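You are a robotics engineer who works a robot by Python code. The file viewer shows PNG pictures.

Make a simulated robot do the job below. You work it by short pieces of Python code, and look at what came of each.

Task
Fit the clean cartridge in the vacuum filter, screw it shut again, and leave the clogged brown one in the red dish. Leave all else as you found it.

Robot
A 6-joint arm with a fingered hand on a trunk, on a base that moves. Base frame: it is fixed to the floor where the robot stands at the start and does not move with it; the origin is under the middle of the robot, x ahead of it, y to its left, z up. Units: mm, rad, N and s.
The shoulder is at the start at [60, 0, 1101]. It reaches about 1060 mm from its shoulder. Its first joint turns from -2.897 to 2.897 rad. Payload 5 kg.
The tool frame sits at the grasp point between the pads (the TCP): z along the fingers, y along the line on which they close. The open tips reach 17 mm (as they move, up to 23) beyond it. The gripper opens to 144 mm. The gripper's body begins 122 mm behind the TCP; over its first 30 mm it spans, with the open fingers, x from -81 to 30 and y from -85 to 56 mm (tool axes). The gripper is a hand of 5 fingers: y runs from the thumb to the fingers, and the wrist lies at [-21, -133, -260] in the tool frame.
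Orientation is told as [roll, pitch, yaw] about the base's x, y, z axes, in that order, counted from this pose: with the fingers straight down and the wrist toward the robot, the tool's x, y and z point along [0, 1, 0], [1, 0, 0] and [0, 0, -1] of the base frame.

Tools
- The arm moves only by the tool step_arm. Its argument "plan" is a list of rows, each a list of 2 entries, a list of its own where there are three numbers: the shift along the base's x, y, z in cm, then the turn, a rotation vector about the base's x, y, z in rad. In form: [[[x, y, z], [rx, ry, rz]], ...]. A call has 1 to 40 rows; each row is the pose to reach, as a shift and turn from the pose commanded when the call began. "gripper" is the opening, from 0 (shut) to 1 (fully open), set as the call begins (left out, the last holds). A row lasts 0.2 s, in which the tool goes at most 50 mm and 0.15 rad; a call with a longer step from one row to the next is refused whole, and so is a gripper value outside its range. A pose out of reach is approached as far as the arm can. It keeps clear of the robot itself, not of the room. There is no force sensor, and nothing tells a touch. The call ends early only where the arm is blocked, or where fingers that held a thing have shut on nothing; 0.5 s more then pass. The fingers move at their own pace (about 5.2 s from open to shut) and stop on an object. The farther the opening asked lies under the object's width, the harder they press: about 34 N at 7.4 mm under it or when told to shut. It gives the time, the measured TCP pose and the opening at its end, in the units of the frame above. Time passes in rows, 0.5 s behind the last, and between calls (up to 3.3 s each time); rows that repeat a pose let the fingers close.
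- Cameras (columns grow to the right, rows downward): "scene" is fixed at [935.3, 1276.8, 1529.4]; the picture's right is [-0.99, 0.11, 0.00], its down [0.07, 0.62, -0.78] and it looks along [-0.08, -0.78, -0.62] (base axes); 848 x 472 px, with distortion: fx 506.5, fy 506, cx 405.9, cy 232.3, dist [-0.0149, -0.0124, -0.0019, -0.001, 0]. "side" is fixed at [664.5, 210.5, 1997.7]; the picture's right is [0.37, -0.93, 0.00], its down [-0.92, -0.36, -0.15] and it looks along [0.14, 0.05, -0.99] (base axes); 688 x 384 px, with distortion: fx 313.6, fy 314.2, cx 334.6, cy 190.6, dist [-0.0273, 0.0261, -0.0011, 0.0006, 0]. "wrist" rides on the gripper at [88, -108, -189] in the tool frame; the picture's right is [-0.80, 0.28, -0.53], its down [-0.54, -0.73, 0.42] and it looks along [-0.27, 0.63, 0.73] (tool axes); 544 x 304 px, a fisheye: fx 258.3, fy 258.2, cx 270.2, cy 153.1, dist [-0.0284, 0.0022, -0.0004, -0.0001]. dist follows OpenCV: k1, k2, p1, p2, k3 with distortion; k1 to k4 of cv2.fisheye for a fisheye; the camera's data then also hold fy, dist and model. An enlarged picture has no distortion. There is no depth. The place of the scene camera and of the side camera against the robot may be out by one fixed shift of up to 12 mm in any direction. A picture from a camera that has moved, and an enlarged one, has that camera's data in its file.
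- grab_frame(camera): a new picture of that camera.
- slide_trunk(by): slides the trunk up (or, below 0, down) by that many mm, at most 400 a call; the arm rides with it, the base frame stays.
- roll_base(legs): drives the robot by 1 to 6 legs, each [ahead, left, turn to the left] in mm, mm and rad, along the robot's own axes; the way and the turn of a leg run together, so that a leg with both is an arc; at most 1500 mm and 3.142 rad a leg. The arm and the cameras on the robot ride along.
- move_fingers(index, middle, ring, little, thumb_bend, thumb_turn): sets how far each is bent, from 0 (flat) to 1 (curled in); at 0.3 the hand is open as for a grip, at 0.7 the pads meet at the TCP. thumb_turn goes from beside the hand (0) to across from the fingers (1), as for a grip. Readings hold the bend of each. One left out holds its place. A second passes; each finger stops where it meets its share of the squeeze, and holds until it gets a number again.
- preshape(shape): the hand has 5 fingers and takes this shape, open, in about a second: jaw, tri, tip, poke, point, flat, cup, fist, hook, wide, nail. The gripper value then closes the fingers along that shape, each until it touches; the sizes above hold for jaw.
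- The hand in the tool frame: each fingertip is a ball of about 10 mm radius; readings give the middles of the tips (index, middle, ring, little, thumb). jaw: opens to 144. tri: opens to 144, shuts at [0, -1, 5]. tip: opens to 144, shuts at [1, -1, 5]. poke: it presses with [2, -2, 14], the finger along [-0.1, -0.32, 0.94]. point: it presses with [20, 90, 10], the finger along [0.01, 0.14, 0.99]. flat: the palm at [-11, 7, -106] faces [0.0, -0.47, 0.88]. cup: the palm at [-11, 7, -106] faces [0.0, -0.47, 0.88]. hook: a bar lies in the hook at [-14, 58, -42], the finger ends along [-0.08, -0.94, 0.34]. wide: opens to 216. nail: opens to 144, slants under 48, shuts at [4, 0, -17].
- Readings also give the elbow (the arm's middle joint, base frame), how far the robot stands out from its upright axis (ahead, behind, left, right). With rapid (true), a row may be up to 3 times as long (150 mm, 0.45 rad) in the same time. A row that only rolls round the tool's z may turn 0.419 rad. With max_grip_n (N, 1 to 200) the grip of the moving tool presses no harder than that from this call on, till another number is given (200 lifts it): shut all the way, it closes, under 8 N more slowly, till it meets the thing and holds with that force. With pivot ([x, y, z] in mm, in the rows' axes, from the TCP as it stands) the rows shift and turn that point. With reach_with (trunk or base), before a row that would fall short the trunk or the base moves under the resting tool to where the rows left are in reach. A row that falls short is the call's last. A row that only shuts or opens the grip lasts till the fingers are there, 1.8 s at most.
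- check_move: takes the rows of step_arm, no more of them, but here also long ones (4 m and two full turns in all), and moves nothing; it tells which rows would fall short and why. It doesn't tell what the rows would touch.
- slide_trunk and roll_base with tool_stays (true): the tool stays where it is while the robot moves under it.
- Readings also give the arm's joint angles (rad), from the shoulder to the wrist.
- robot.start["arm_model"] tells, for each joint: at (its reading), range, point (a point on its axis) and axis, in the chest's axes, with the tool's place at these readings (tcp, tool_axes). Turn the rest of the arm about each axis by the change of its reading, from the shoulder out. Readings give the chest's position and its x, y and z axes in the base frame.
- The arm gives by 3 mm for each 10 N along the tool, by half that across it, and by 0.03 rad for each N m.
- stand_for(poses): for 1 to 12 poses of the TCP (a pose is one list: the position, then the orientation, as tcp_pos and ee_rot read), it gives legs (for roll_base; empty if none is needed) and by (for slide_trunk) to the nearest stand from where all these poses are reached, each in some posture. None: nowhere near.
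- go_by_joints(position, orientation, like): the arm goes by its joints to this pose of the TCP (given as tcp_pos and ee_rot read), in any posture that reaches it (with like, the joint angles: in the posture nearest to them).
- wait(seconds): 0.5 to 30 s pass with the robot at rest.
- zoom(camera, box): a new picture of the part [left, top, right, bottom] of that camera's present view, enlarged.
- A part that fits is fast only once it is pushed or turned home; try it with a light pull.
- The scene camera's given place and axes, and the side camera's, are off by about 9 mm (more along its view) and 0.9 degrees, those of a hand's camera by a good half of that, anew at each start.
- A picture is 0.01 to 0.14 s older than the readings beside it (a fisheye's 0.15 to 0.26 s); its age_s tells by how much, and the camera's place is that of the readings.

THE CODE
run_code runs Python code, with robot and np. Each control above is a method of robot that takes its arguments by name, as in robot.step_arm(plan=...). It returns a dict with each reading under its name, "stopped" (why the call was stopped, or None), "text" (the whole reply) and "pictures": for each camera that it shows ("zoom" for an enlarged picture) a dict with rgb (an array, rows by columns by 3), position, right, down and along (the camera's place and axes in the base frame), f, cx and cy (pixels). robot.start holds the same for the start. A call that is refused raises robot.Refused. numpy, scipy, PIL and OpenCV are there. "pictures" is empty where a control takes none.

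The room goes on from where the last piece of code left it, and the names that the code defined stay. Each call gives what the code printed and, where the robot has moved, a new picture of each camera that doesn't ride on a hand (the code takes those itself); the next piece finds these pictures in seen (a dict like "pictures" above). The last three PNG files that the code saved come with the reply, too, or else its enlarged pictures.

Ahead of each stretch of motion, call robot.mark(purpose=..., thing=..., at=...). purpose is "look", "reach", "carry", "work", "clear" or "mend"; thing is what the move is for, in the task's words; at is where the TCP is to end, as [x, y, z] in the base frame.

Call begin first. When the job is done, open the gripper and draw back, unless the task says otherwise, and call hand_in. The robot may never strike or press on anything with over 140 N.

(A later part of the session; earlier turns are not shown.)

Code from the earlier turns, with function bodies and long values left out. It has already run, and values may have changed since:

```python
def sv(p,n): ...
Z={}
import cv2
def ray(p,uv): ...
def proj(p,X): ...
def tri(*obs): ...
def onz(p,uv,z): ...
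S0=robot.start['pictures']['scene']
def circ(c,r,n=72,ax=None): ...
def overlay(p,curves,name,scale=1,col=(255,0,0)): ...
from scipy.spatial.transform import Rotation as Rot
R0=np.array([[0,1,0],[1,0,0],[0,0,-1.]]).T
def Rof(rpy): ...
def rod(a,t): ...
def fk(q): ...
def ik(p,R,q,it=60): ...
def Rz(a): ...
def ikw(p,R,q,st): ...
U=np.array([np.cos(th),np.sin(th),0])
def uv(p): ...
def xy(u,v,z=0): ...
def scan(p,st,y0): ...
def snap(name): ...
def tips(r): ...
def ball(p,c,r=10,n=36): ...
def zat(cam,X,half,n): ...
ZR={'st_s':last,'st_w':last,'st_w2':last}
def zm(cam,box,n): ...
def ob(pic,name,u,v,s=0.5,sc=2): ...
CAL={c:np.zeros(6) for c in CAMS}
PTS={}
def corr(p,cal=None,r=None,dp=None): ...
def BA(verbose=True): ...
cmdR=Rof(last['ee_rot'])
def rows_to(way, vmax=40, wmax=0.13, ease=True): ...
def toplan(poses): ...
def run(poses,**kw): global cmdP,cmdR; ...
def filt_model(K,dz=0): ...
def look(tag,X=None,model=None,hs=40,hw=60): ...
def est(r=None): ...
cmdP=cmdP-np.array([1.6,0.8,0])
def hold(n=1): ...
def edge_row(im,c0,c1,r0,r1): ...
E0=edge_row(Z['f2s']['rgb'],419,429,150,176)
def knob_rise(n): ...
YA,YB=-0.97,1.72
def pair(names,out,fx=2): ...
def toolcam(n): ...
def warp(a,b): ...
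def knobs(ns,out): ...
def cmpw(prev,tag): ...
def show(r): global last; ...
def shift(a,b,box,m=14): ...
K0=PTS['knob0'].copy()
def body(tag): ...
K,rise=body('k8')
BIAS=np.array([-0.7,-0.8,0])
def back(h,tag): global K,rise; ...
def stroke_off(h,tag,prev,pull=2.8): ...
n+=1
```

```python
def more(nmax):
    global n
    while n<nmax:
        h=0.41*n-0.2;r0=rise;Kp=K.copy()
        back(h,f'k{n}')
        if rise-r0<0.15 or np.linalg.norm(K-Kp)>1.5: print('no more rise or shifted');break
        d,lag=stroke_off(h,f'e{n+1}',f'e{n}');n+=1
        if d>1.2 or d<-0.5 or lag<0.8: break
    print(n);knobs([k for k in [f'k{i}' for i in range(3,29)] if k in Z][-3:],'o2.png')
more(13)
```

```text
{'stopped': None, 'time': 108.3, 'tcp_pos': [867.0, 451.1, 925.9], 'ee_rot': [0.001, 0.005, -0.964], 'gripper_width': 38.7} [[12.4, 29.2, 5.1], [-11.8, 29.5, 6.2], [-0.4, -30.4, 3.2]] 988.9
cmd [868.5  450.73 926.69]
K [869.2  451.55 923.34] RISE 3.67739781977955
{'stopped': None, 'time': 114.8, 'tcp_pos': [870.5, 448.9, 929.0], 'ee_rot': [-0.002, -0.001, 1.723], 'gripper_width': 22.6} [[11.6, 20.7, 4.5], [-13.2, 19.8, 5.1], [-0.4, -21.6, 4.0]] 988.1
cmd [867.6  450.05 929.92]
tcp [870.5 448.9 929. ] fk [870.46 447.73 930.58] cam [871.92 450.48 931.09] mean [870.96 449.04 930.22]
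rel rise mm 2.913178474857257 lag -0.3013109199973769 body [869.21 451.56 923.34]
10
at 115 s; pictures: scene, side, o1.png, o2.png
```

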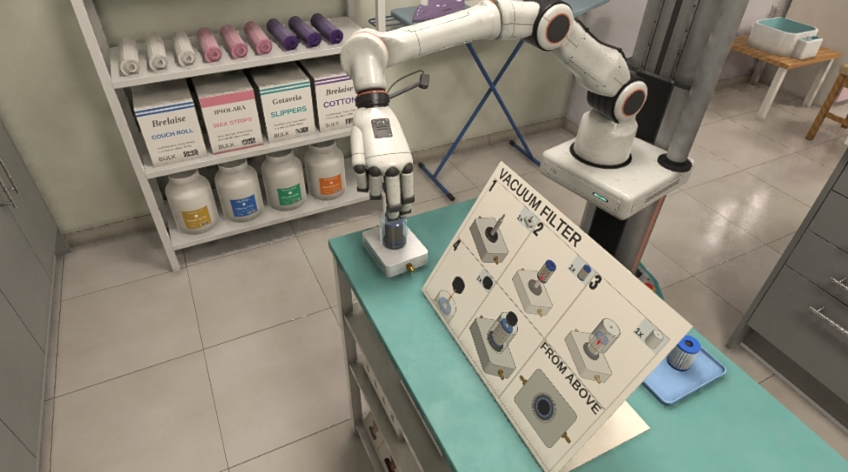

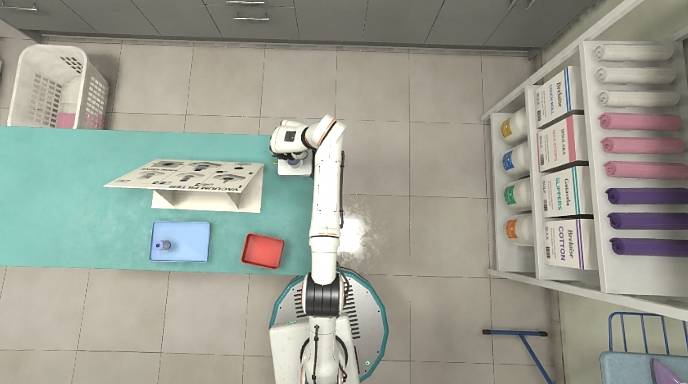

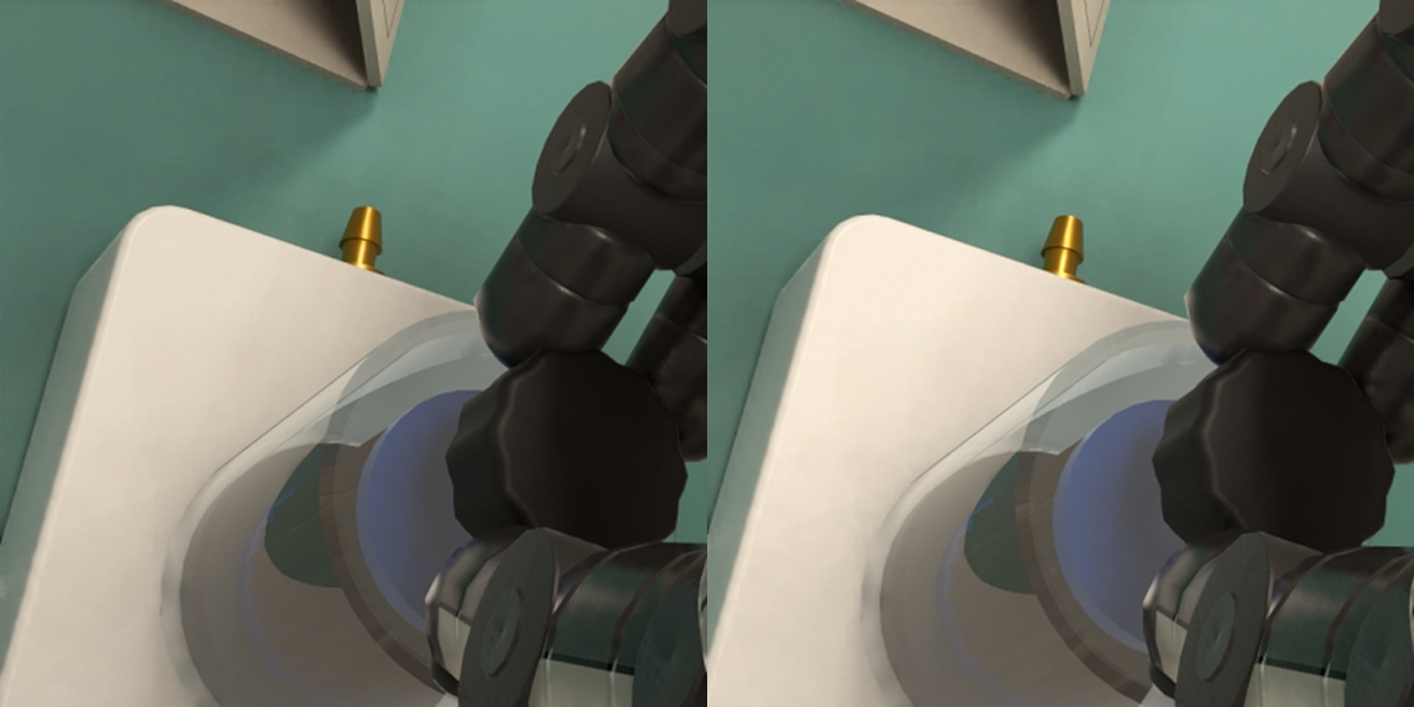

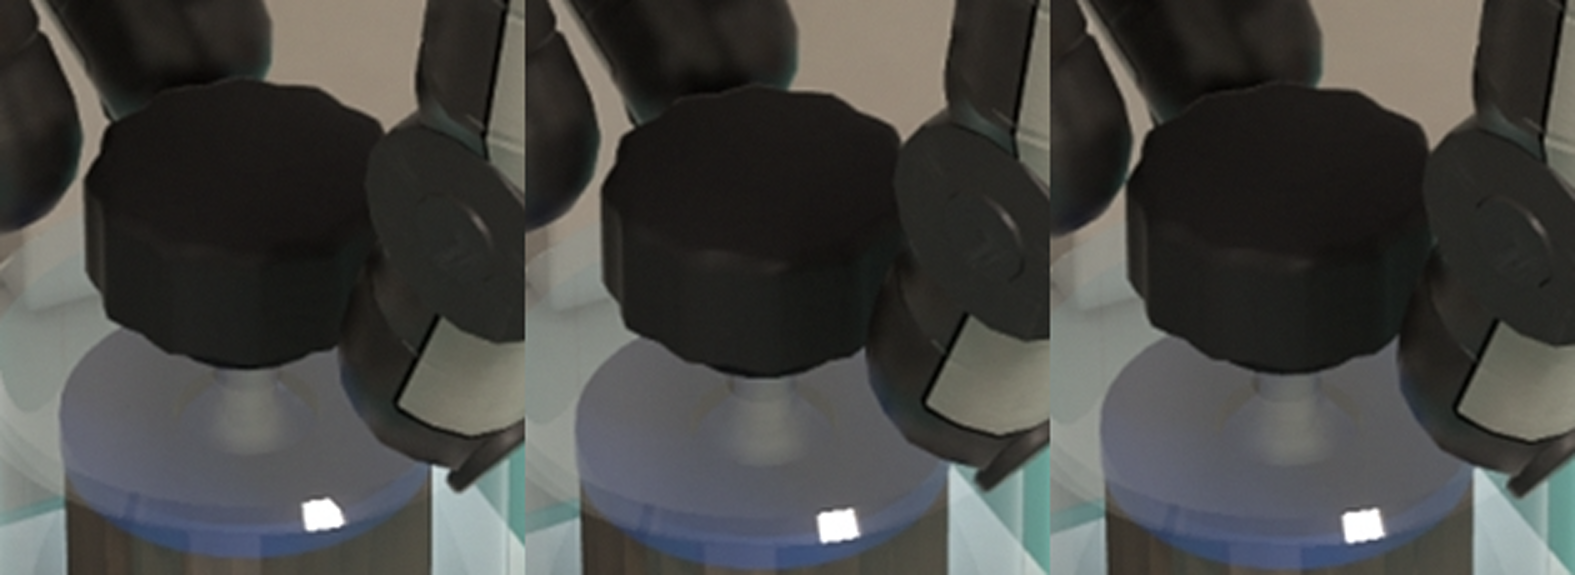

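```python
zm('side',[278,146,310,174],'e10t');zm('side',[255,135,335,190],'e10t2');zm('wrist',[225,165,295,235],'e10w2')
KNOB_CMD=cmdP.copy()
def smooth(way,r=25,n=6):
    y0=Rot.from_matrix(cmdR@R0.T).as_euler('xyz')[2]
    P=[np.r_[cmdP,y0]]+[np.r_[p,y] for p,y in way];out=[]
    rs=r if hasattr(r,'__len__') else [r]*len(P)
    for i in range(1,len(P)-1):
        a,b,c=P[i-1],P[i],P[i+1];la=np.linalg.norm((a-b)[:3]);lc=np.linalg.norm((c-b)[:3])
        A=b+(a-b)*min(rs[i-1]/la,0.5);C=b+(c-b)*min(2*rs[i-1]/lc if lc>la else rs[i-1]/lc,0.5)
        out+=[(1-t)**2*A+2*t*(1-t)*b+t*t*C for t in np.linspace(0,1,n)]
    out.append(P[-1]);return [(q[:3],q[3]) for q in out]
def chain(*segs):
    # segs: (way, kwargs); rows of all joined into one plan
    global cmdP,cmdR
    keep=(cmdP.copy(),cmdR.copy());rows=[]
    for way,kw in segs:
        kw=dict(kw);r=kw.pop('r',None)
        rows+=rows_to(smooth(way,r) if r else way,**kw);cmdP,cmdR=rows[-1]
    cmdP,cmdR=keep;return rows
KP=xy(745,100,0);YP=0.95
print(KP,proj(S0,KP+[0,0,815]),proj(S0,xy(840,110,830)))
robot.mark(purpose='carry',thing='knob of the vacuum filter',at=[KP[0],KP[1],818])
up=cmdP+[0,0,16]
rows=chain(([(up,YB)],dict(vmax=6,ease=False)),([(up+[0,0,18],YB),(KP+[0,0,900],YP),(KP+[0,0,838],YP)],dict(r=20,vmax=30)))
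print(len(rows),robot.check_move(plan=toplan(rows))['text'])
print([np.r_[uv(p),p[2]].round() for p,_ in rows])
run(rows);est()
zm('wrist',[225,165,295,235],'kh_w');zm('scene',[370,198,420,256],'nk_s');zm('side',[278,146,310,174],'nk_t')
pair(['e10w2','kh_w'],'o1.png',1.3);pair(['nk_s'],'o2.png');pair(['nk_t'],'o3.png')
```

```text
[667.72 345.23   0.  ] [[476.59 216.41]] [[443.69 224.47]]
15 every row is in reach
fingertips at the last pose, as now bent (base frame): [[671.0, 370.0, 832.0], [691.0, 354.0, 833.0], [693.0, 320.0, 931.0], [706.0, 309.0, 938.0], [656.0, 328.0, 834.0]]
[array([969., 131., 935.]), array([969., 131., 941.]), array([969., 131., 946.]), array([966., 131., 958.]), array([939., 127., 955.]), array([913., 124., 948.]), array([887., 120., 941.]), array([861., 116., 933.]), array([835., 113., 926.]), array([808., 109., 918.]), array([782., 105., 911.]), array([757., 102., 902.]), array([745., 100., 879.]), array([745., 100., 852.]), array([745., 100., 838.])]
{'stopped': None, 'time': 118.2, 'tcp_pos': [667.8, 346.7, 837.4], 'ee_rot': [0.003, 0.004, 0.949], 'gripper_width': 22.6} [[11.6, 20.7, 4.5], [-13.2, 19.8, 5.1], [-0.5, -21.8, 3.5]] 988.4
cmd [667.72 345.23 838.  ]
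tcp [667.8 346.7 837.4] fk [667.29 345.93 838.34] cam [669.92 346.64 839.4 ] mean [668.33 346.42 838.38]
at 118 s; pictures: scene, side, o1.png, o2.png, o3.png
```

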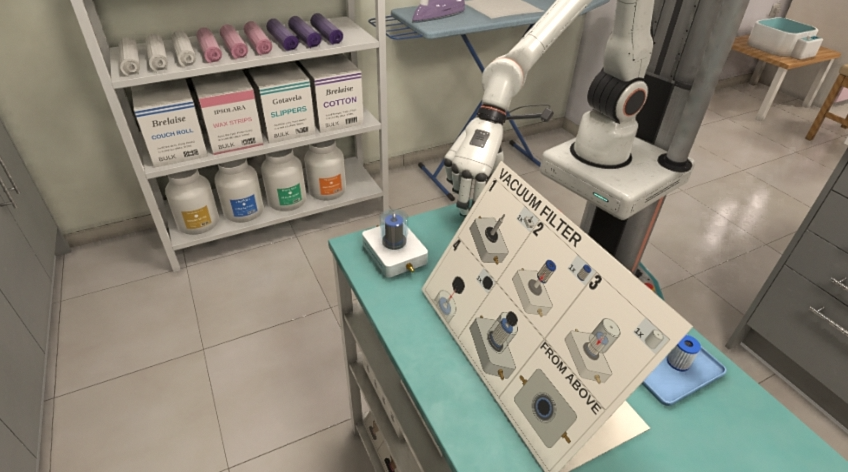

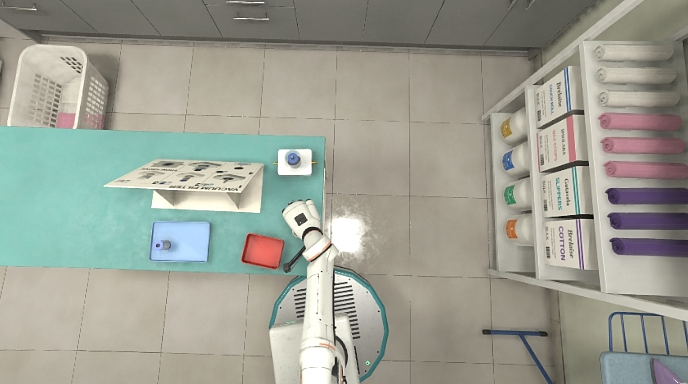

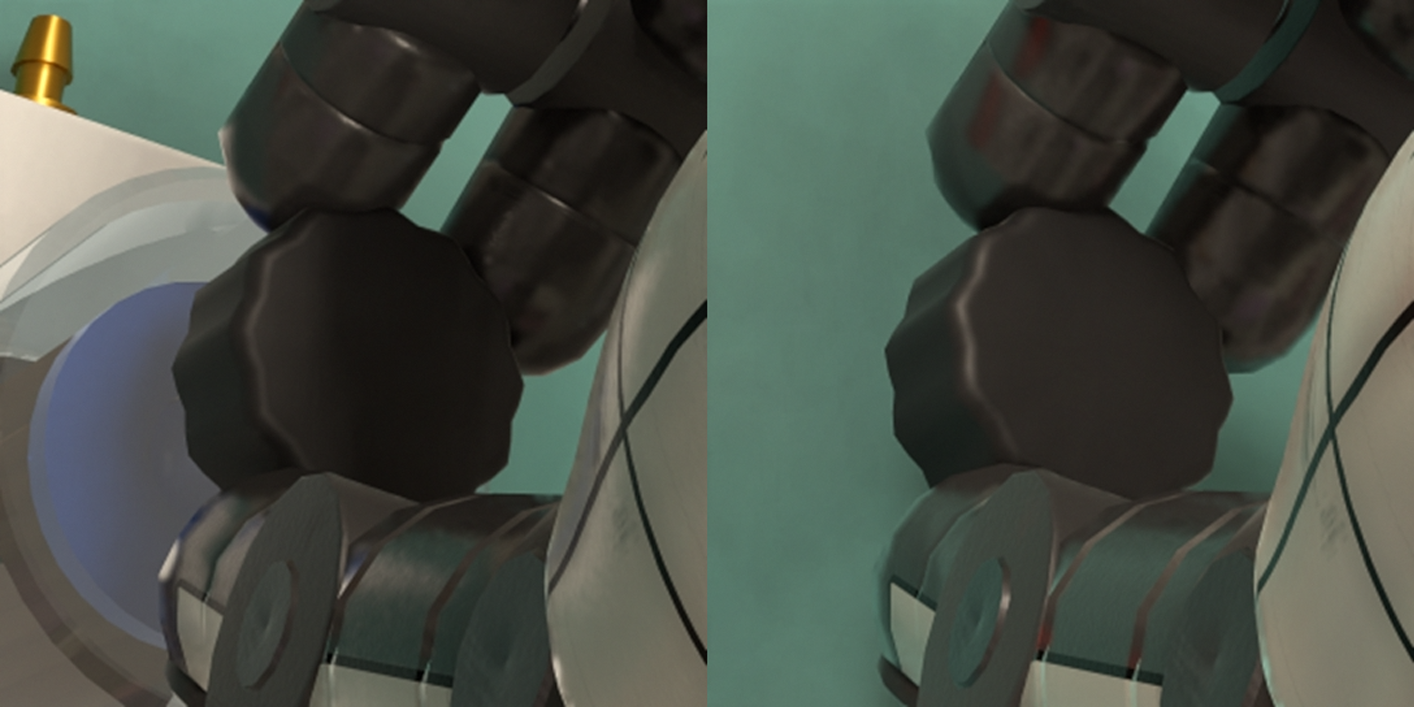

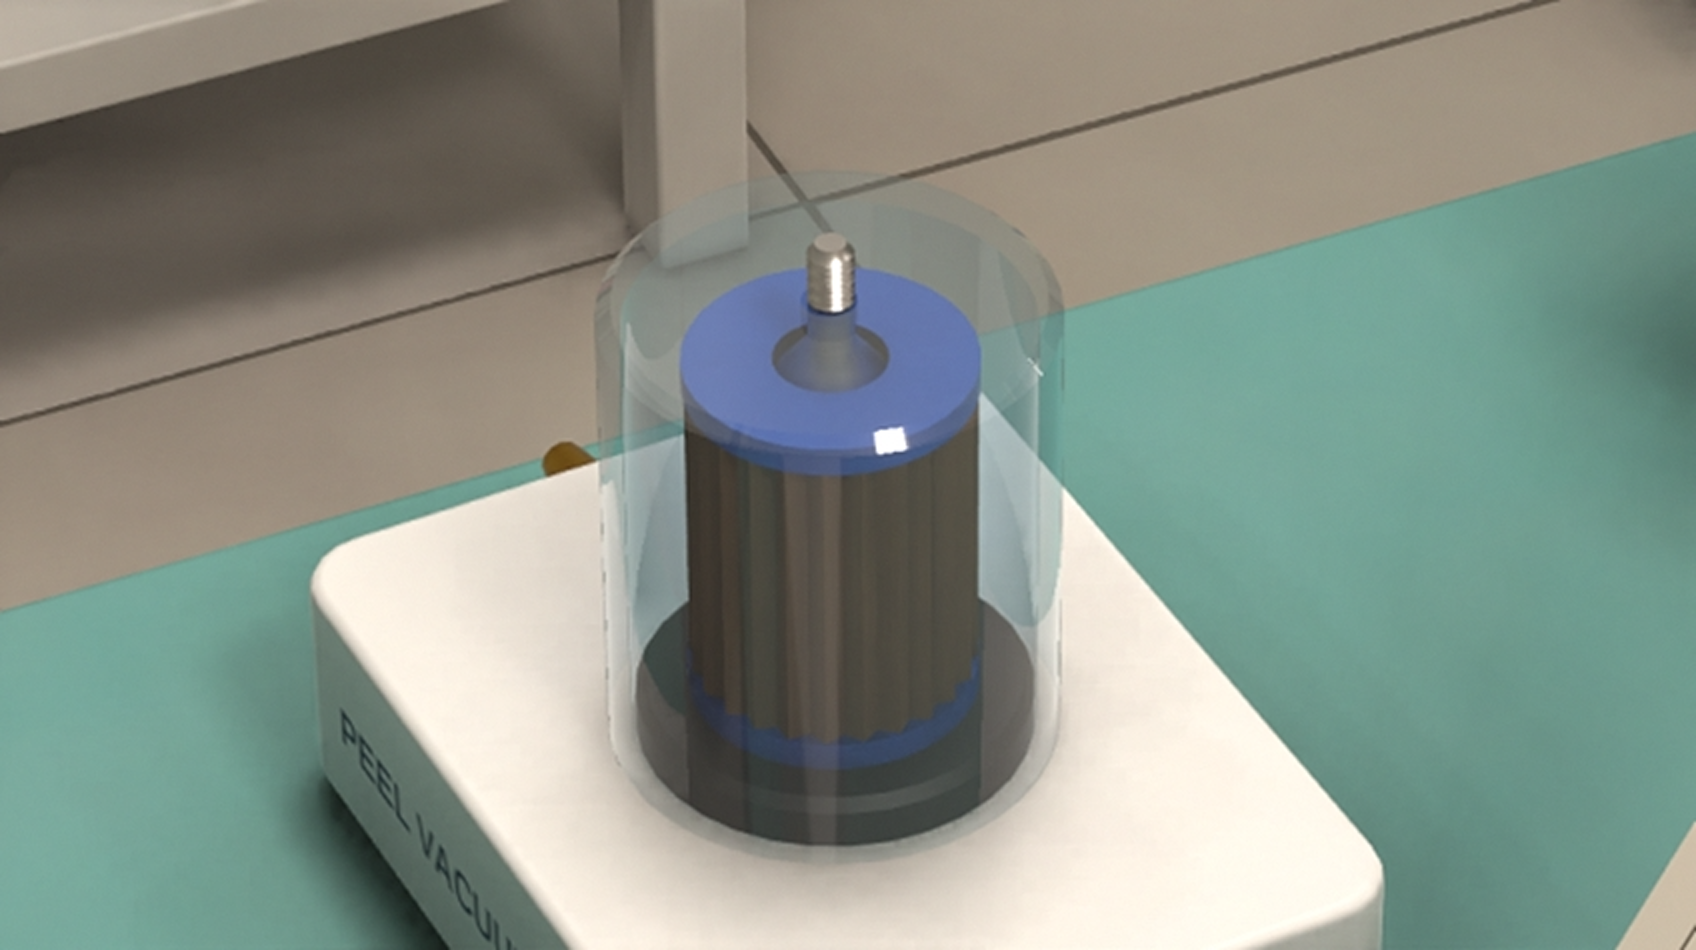

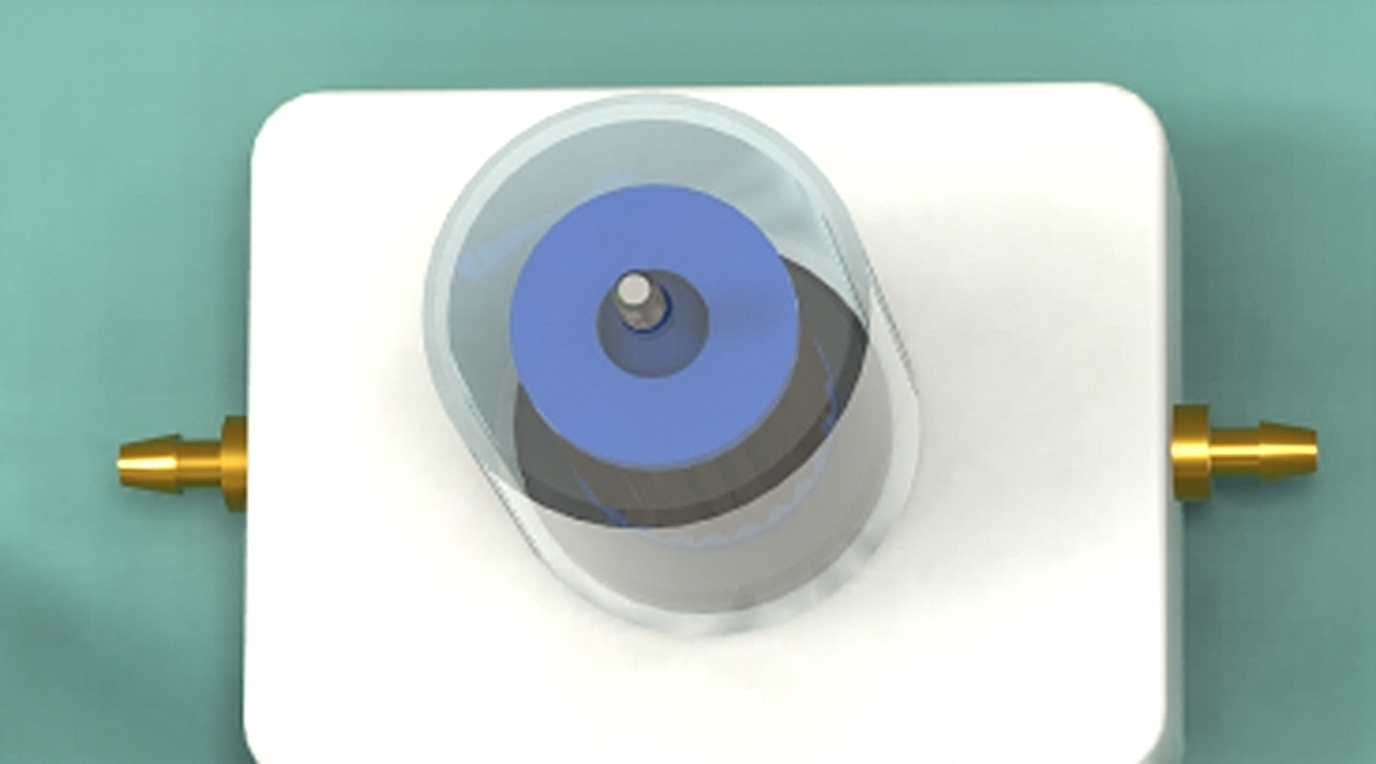

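```python
def h2(u,v,sc=2): return ((u+0.5)/sc-0.5,(v+0.5)/sc-0.5)
s,t=corr('nk_s'),corr('nk_t')
print('stud top',tri((s,h2(830,243)),(t,h2(633,289))))
print('bowl hole',tri((s,h2(831,301)),(t,h2(643,307))))
print('cart top',tri((s,h2(830,357)),(t,h2(653,323))))
print('seat bottom',onz(s,h2(835,846),838.3),K)
z=zat('scene',KP+[0,0,820],40,'kp_s');overlay(z,[],'o1.png',2)
```

```text
stud top (array([869.38, 451.7 , 914.3 ]), [0.0, 0.0])
bowl hole (array([869.35, 451.56, 905.17]), [0.0, 0.0])
cart top (array([869.54, 451.43, 896.27]), [0.0, 0.0])
seat bottom [871.5  478.21 838.3 ] [869.2  451.55 923.34]
at 118 s; pictures: o1.png
```

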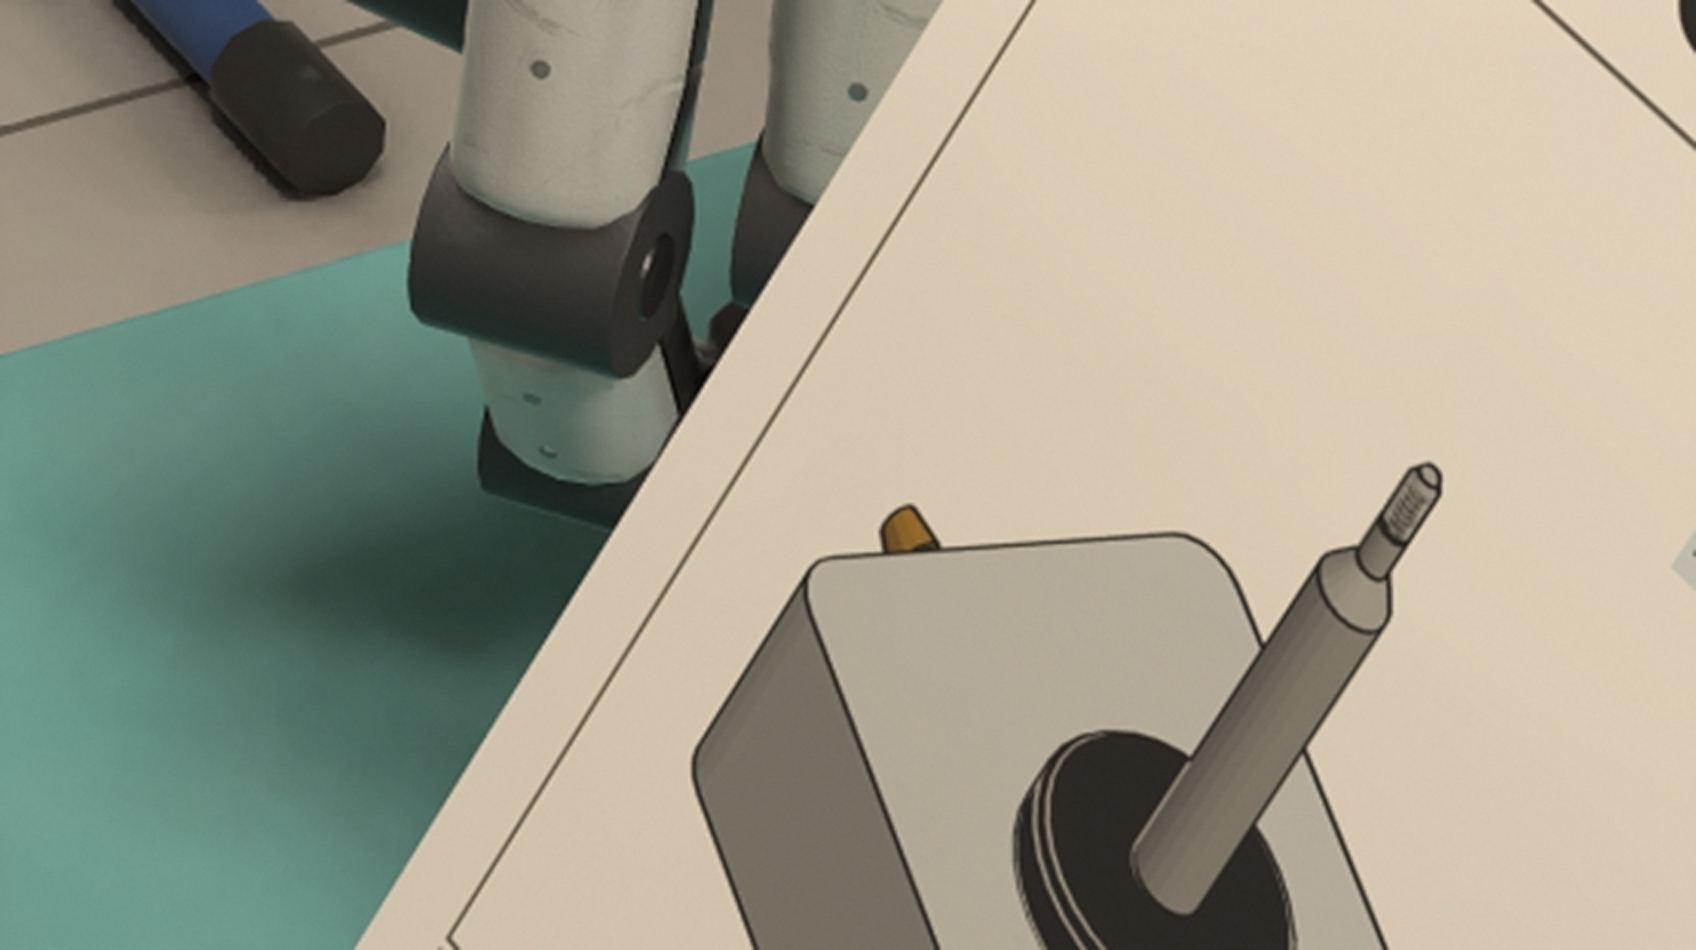

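```python
AXIS=np.array([869.35,451.6,0])
run([(KP+[0,0,z],cmdR) for z in (832,826,821.5,818.8,817.2)]);est()
zm('wrist',[225,165,295,235],'kd_w')
robot.mark(purpose='clear',thing='knob of the vacuum filter',at=[KP[0],KP[1],860])
run(hold(2),gripper=0.27);KPE=est()
zm('wrist',[225,165,295,235],'kr_w')
pair(['kh_w','kd_w','kr_w'],'o1.png',1)
```

```text
{'stopped': None, 'time': 119.6, 'tcp_pos': [667.2, 345.4, 818.5], 'ee_rot': [0.005, -0.001, 0.947], 'gripper_width': 22.7} [[11.6, 20.7, 4.5], [-13.2, 19.8, 5.1], [-0.5, -21.8, 3.5]] 988.4
cmd [667.72 345.23 817.2 ]
tcp [667.2 345.4 818.5] fk [667.58 345.46 819.8 ] cam [669.93 346.25 820.47] mean [668.24 345.7  819.59]
{'stopped': None, 'time': 121.3, 'tcp_pos': [666.1, 344.8, 817.8], 'ee_rot': [0.005, 0.001, 0.947], 'gripper_width': 37.1} [[12.5, 24.4, 4.1], [-13.0, 24.9, 4.1], [1.2, -21.1, 1.8]] 988.4
cmd [667.72 345.23 817.2 ]
tcp [666.1 344.8 817.8] fk [667.49 345.52 819.08] cam [669.41 345.95 817.05] mean [667.67 345.42 817.98]
at 121 s; pictures: scene, side, o1.png
```

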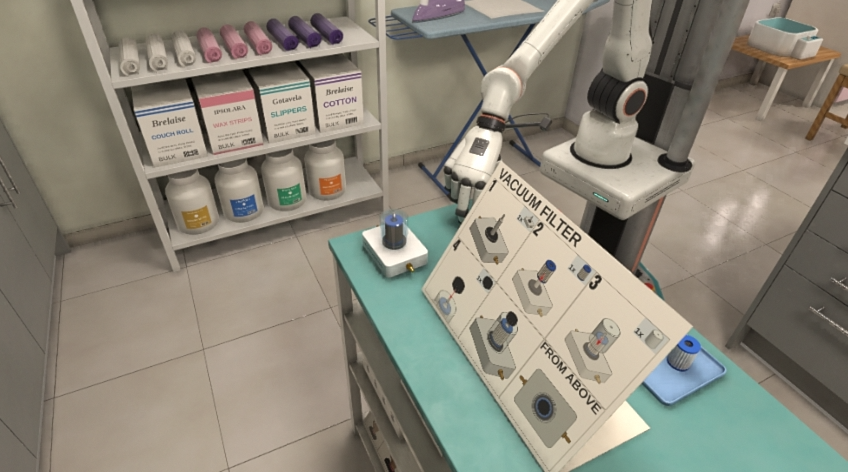

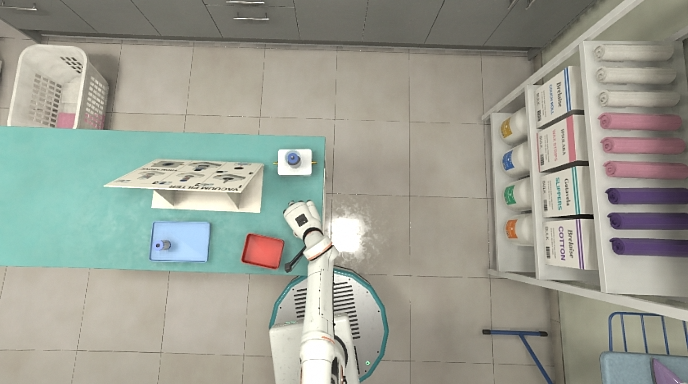

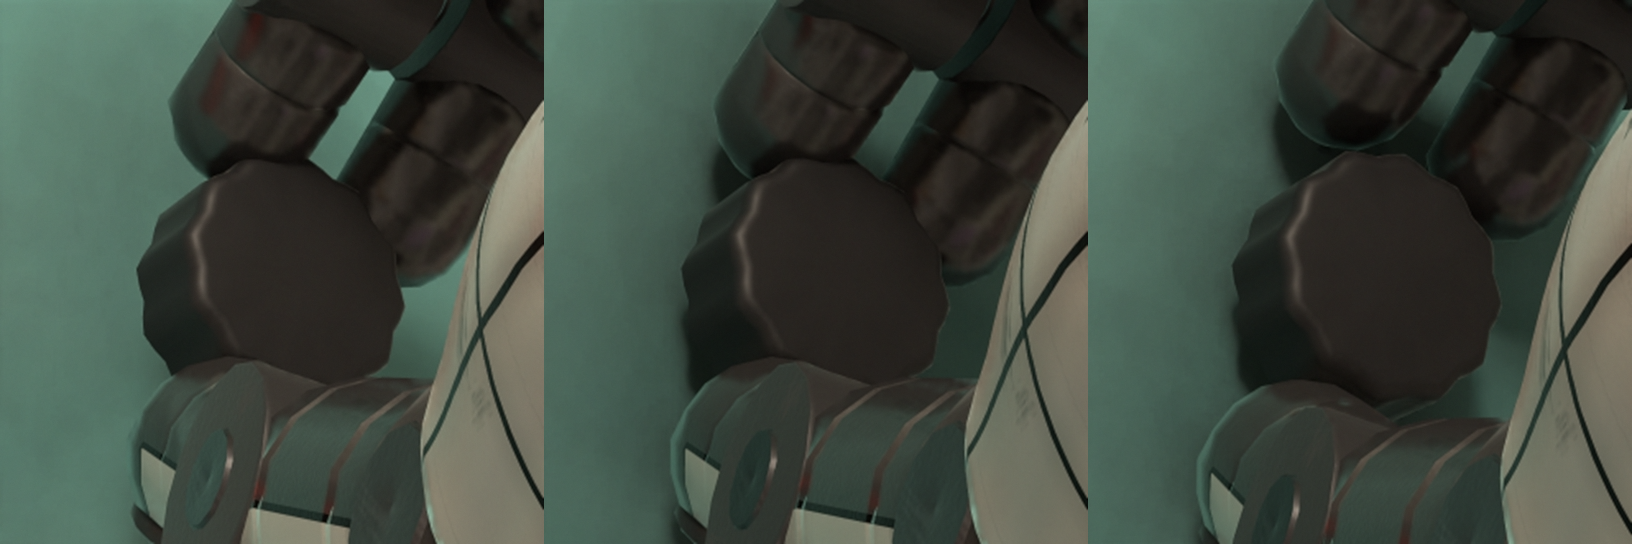

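```python
robot.mark(purpose='reach',thing='clear bowl of the vacuum filter',at=[869,452,891])
CB=np.array([-1.0,-0.3,0])   # command offset at the filter
rows=[(KP+[0,0,z],cmdR) for z in (820,826)]
keep=cmdP.copy();cmdP=rows[-1][0].copy()
rows+=chain(([(KP+[0,0,890],YP),(AXIS+CB+[0,0,975]-70*U,YP),(AXIS+CB+[0,0,965],YP),(AXIS+CB+[0,0,925],YP)],dict(r=20,vmax=32)),([(AXIS+CB+[0,0,891],YP)],dict(vmax=14)))
cmdP=keep
print([np.r_[uv(p),p[2]].round() for p,_ in rows])
run(rows,gripper=0.54);est()
def bowl_model(c,z0): return [circ([c[0],c[1],z0],29),circ([c[0],c[1],z0+65],29),circ([c[0],c[1],z0+67],3.5,16)]
look('b1',X=AXIS+[0,0,880],model=bowl_model(AXIS,838.3),hs=60,hw=75)
z=zat('side',KP+[0,0,810],25,'kp_t');overlay(corr('kp_t'),[circ(KP+[0,0,818],15.6)],'o3.png',1.5)
```

```text
[array([745., 100., 820.]), array([745., 100., 826.]), array([745., 100., 842.]), array([745., 100., 872.]), array([762., 104., 897.]), array([788., 109., 914.]), array([815., 115., 928.]), array([841., 120., 943.]), array([868., 126., 958.]), array([895., 131., 971.]), array([926., 132., 971.]), array([957., 132., 966.]), array([970., 132., 941.]), array([970., 132., 925.]), array([970., 132., 919.]), array([970., 132., 908.]), array([970., 132., 897.]), array([970., 132., 891.])]
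{'stopped': None, 'time': 125.5, 'tcp_pos': [869.9, 452.8, 891.0], 'ee_rot': [0.003, 0.005, 0.946], 'gripper_width': 77.3} [[12.6, 49.7, 6.2], [-12.4, 50.1, 6.2], [-0.2, -49.5, 4.0]] 988.2
cmd [868.35 451.3  891.  ]
tcp [869.9 452.8 891. ] fk [869.02 451.11 891.88] cam [870.62 451.69 892.  ] mean [869.84 451.87 891.62]
at 125 s; pictures: scene, side, o1.png, o2.png, o3.png
```

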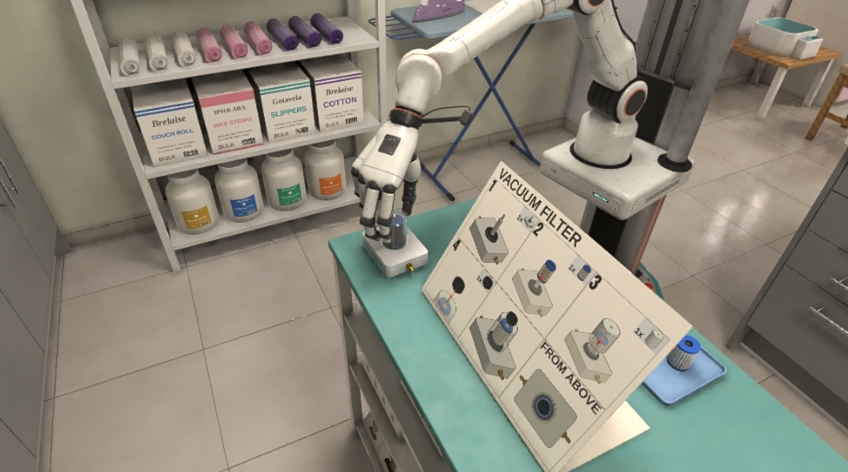

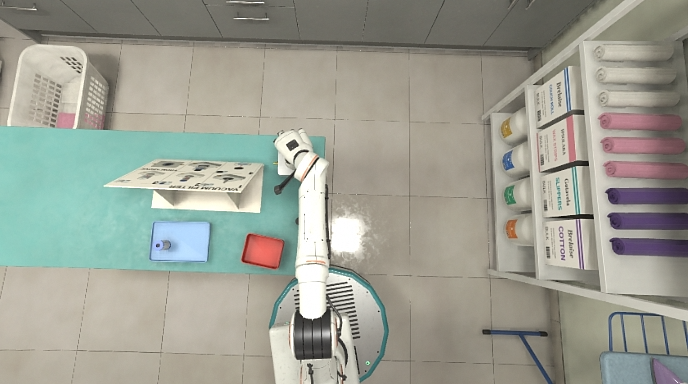

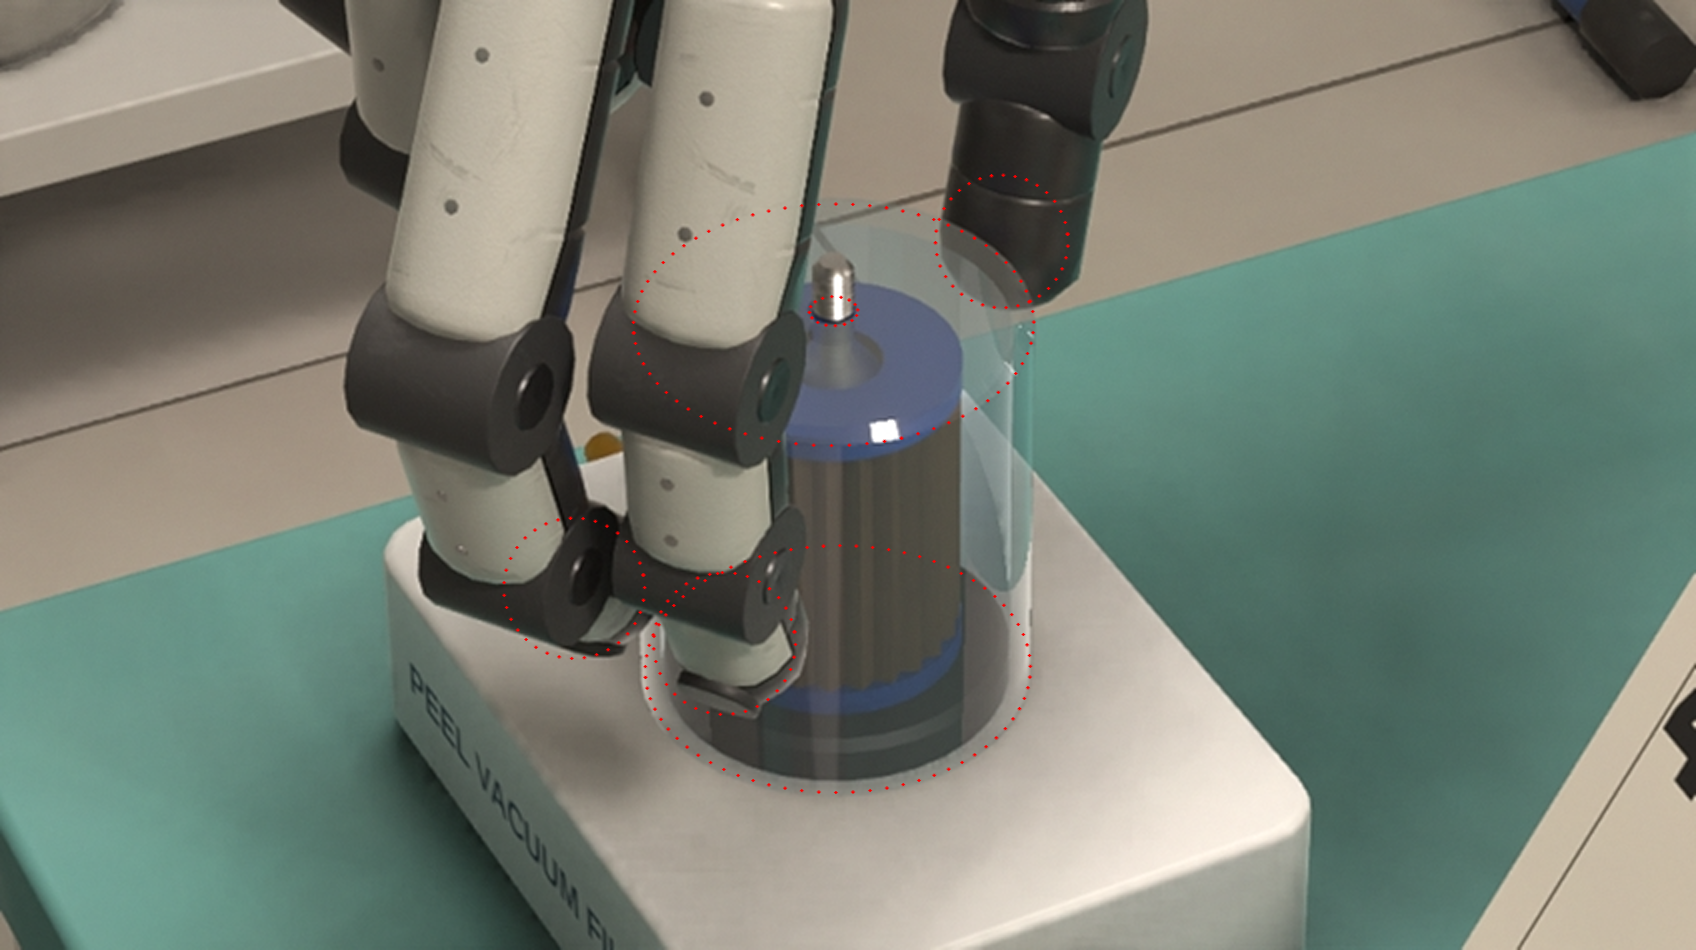

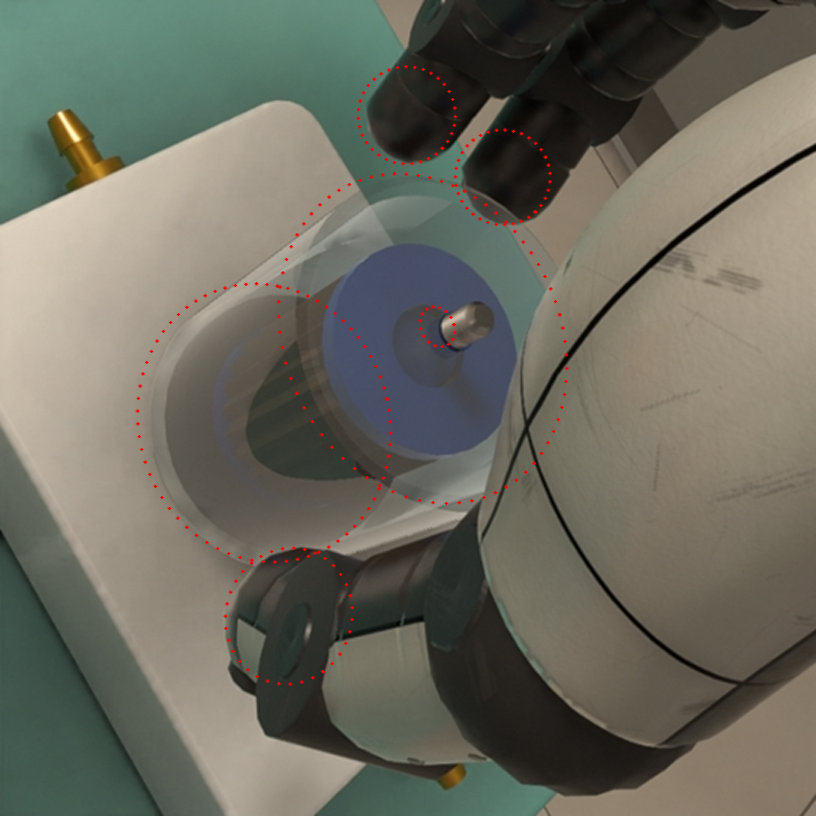

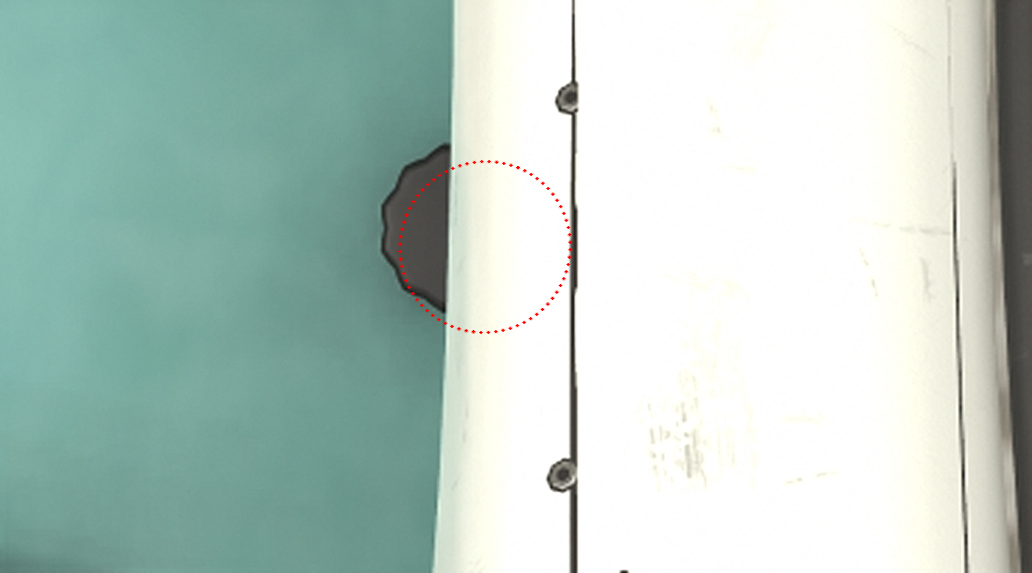

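```python
WN=[k for k in Z if Z[k].get('cam')=='wrist' and k in ZR]
seen_t={};
for k in WN: seen_t.setdefault(ZR[k]['time'],k)
As=np.array([np.stack([toolcam(k)[a] for a in ['right','down','along']],1) for k in seen_t.values()])
Ps=np.array([Rof(ZR[k]['ee_rot']).T@(Z[k]['position']-ZR[k]['tcp_pos']) for k in seen_t.values()])
print(len(Ps),Ps.mean(0),Ps.std(0),(As.std(0)*1000).ravel())
u_,_,v_=np.linalg.svd(As.mean(0));AT=u_@v_;PTOOL=Ps.mean(0)
def tcam(n):
    c=CAL['wrist'];o=dict(Z[n]);A=Rot.from_rotvec(c[3:]/1000).as_matrix()@AT
    o['position']=PTOOL+c[:3]+TFIX;o['right'],o['down'],o['along']=A.T;return o
TFIX=np.zeros(3)
print('hole in tool',onz(tcam('b1_w'),h2(454,331,1.5),891.6-905.2))
z=tcam('kh_w');overlay(z,[circ([0,0.4,-0.2],15.6),circ([0,0.4,12.8],15.6)]+[ball(z,np.array(c)) for c in np.array(ZR['kh_w']['fingertips'])[[0,1,4]]],'o1.png',1.5)
z=tcam('b1_w');overlay(z,[circ([0,0,-13.6],3.5,16),circ([0,0,53.3],29),circ([0,0,-4.7],18.7)]+[ball(z,np.array(c)) for c in np.array(last['fingertips'])[[0,1,4]]],'o2.png',1.5)
```

```text
21 [  87.35 -107.09 -187.38] [1.27 1.11 0.92] [0.83 1.24 1.06 1.31 1.15 1.43 1.01 1.56 1.1 ]
hole in tool [ -4.21   0.38 -13.6 ]
at 125 s; pictures: o1.png, o2.png
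```

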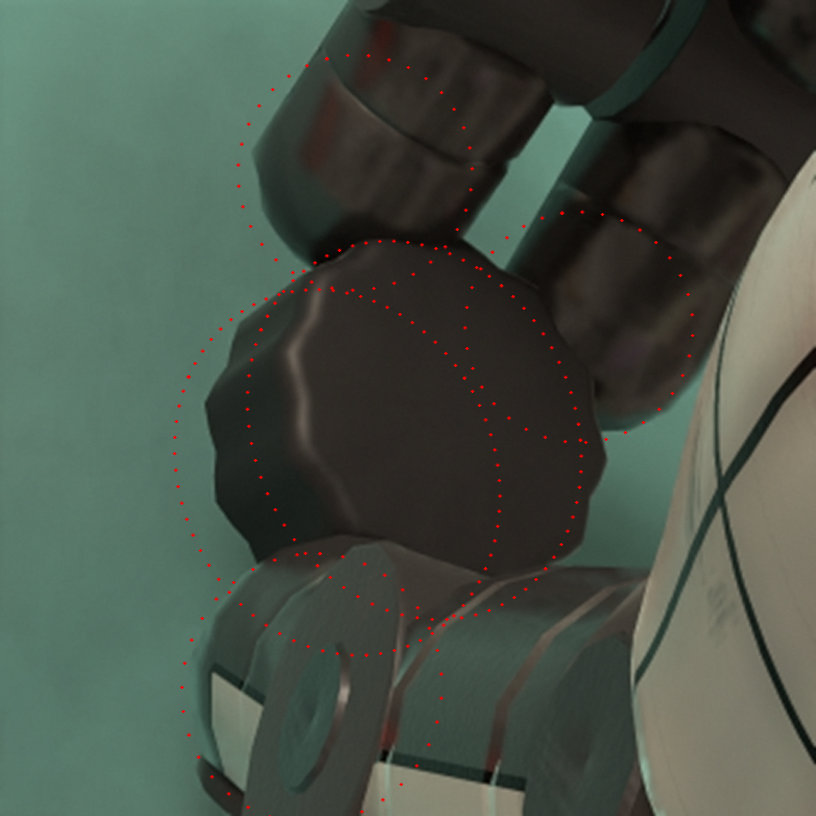

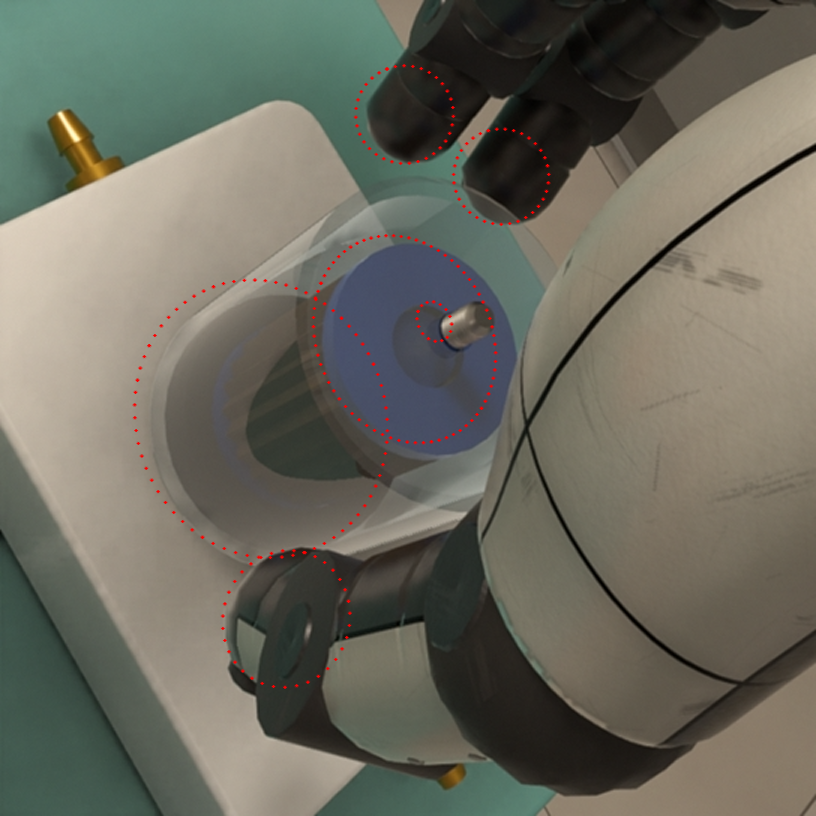

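```python
TFIX=np.array([1.2,-1.0,1.2])
CB=np.array([0.3,-1.4,0])
run([(AXIS+CB+[0,0,891],cmdR)]*6,gripper=0.0,max_grip_n=25);BG=est()
WB=[180,130,310,260]
def ref(tag):
    zm('wrist',WB,tag+'_w');zm('wrist',[240,170,290,220],tag+'_w2');zm('scene',[362,185,428,262],tag+'_s');zm('side',[278,146,310,174],tag+'_t');zm('scene',[370,198,420,256],tag+'_k')
    pair([tag+'_w',tag+'_w2'],'o1.png',1.5);pair([tag+'_s'],'o2.png',2)
ref('bg')
```

```text
{'stopped': None, 'time': 127.2, 'tcp_pos': [869.6, 450.2, 890.9], 'ee_rot': [0.003, 0.005, 0.946], 'gripper_width': 49.6} [[12.4, 33.2, 5.8], [-12.6, 33.7, 4.6], [-0.1, -37.2, 4.1]] 988.2
cmd [869.65 450.2  891.  ]
tcp [869.6 450.2 890.9] fk [870.04 449.27 890.47] cam [871.72 450.29 891.2 ] mean [870.45 449.92 890.86]
at 127 s; pictures: scene, side, o1.png, o2.png
```

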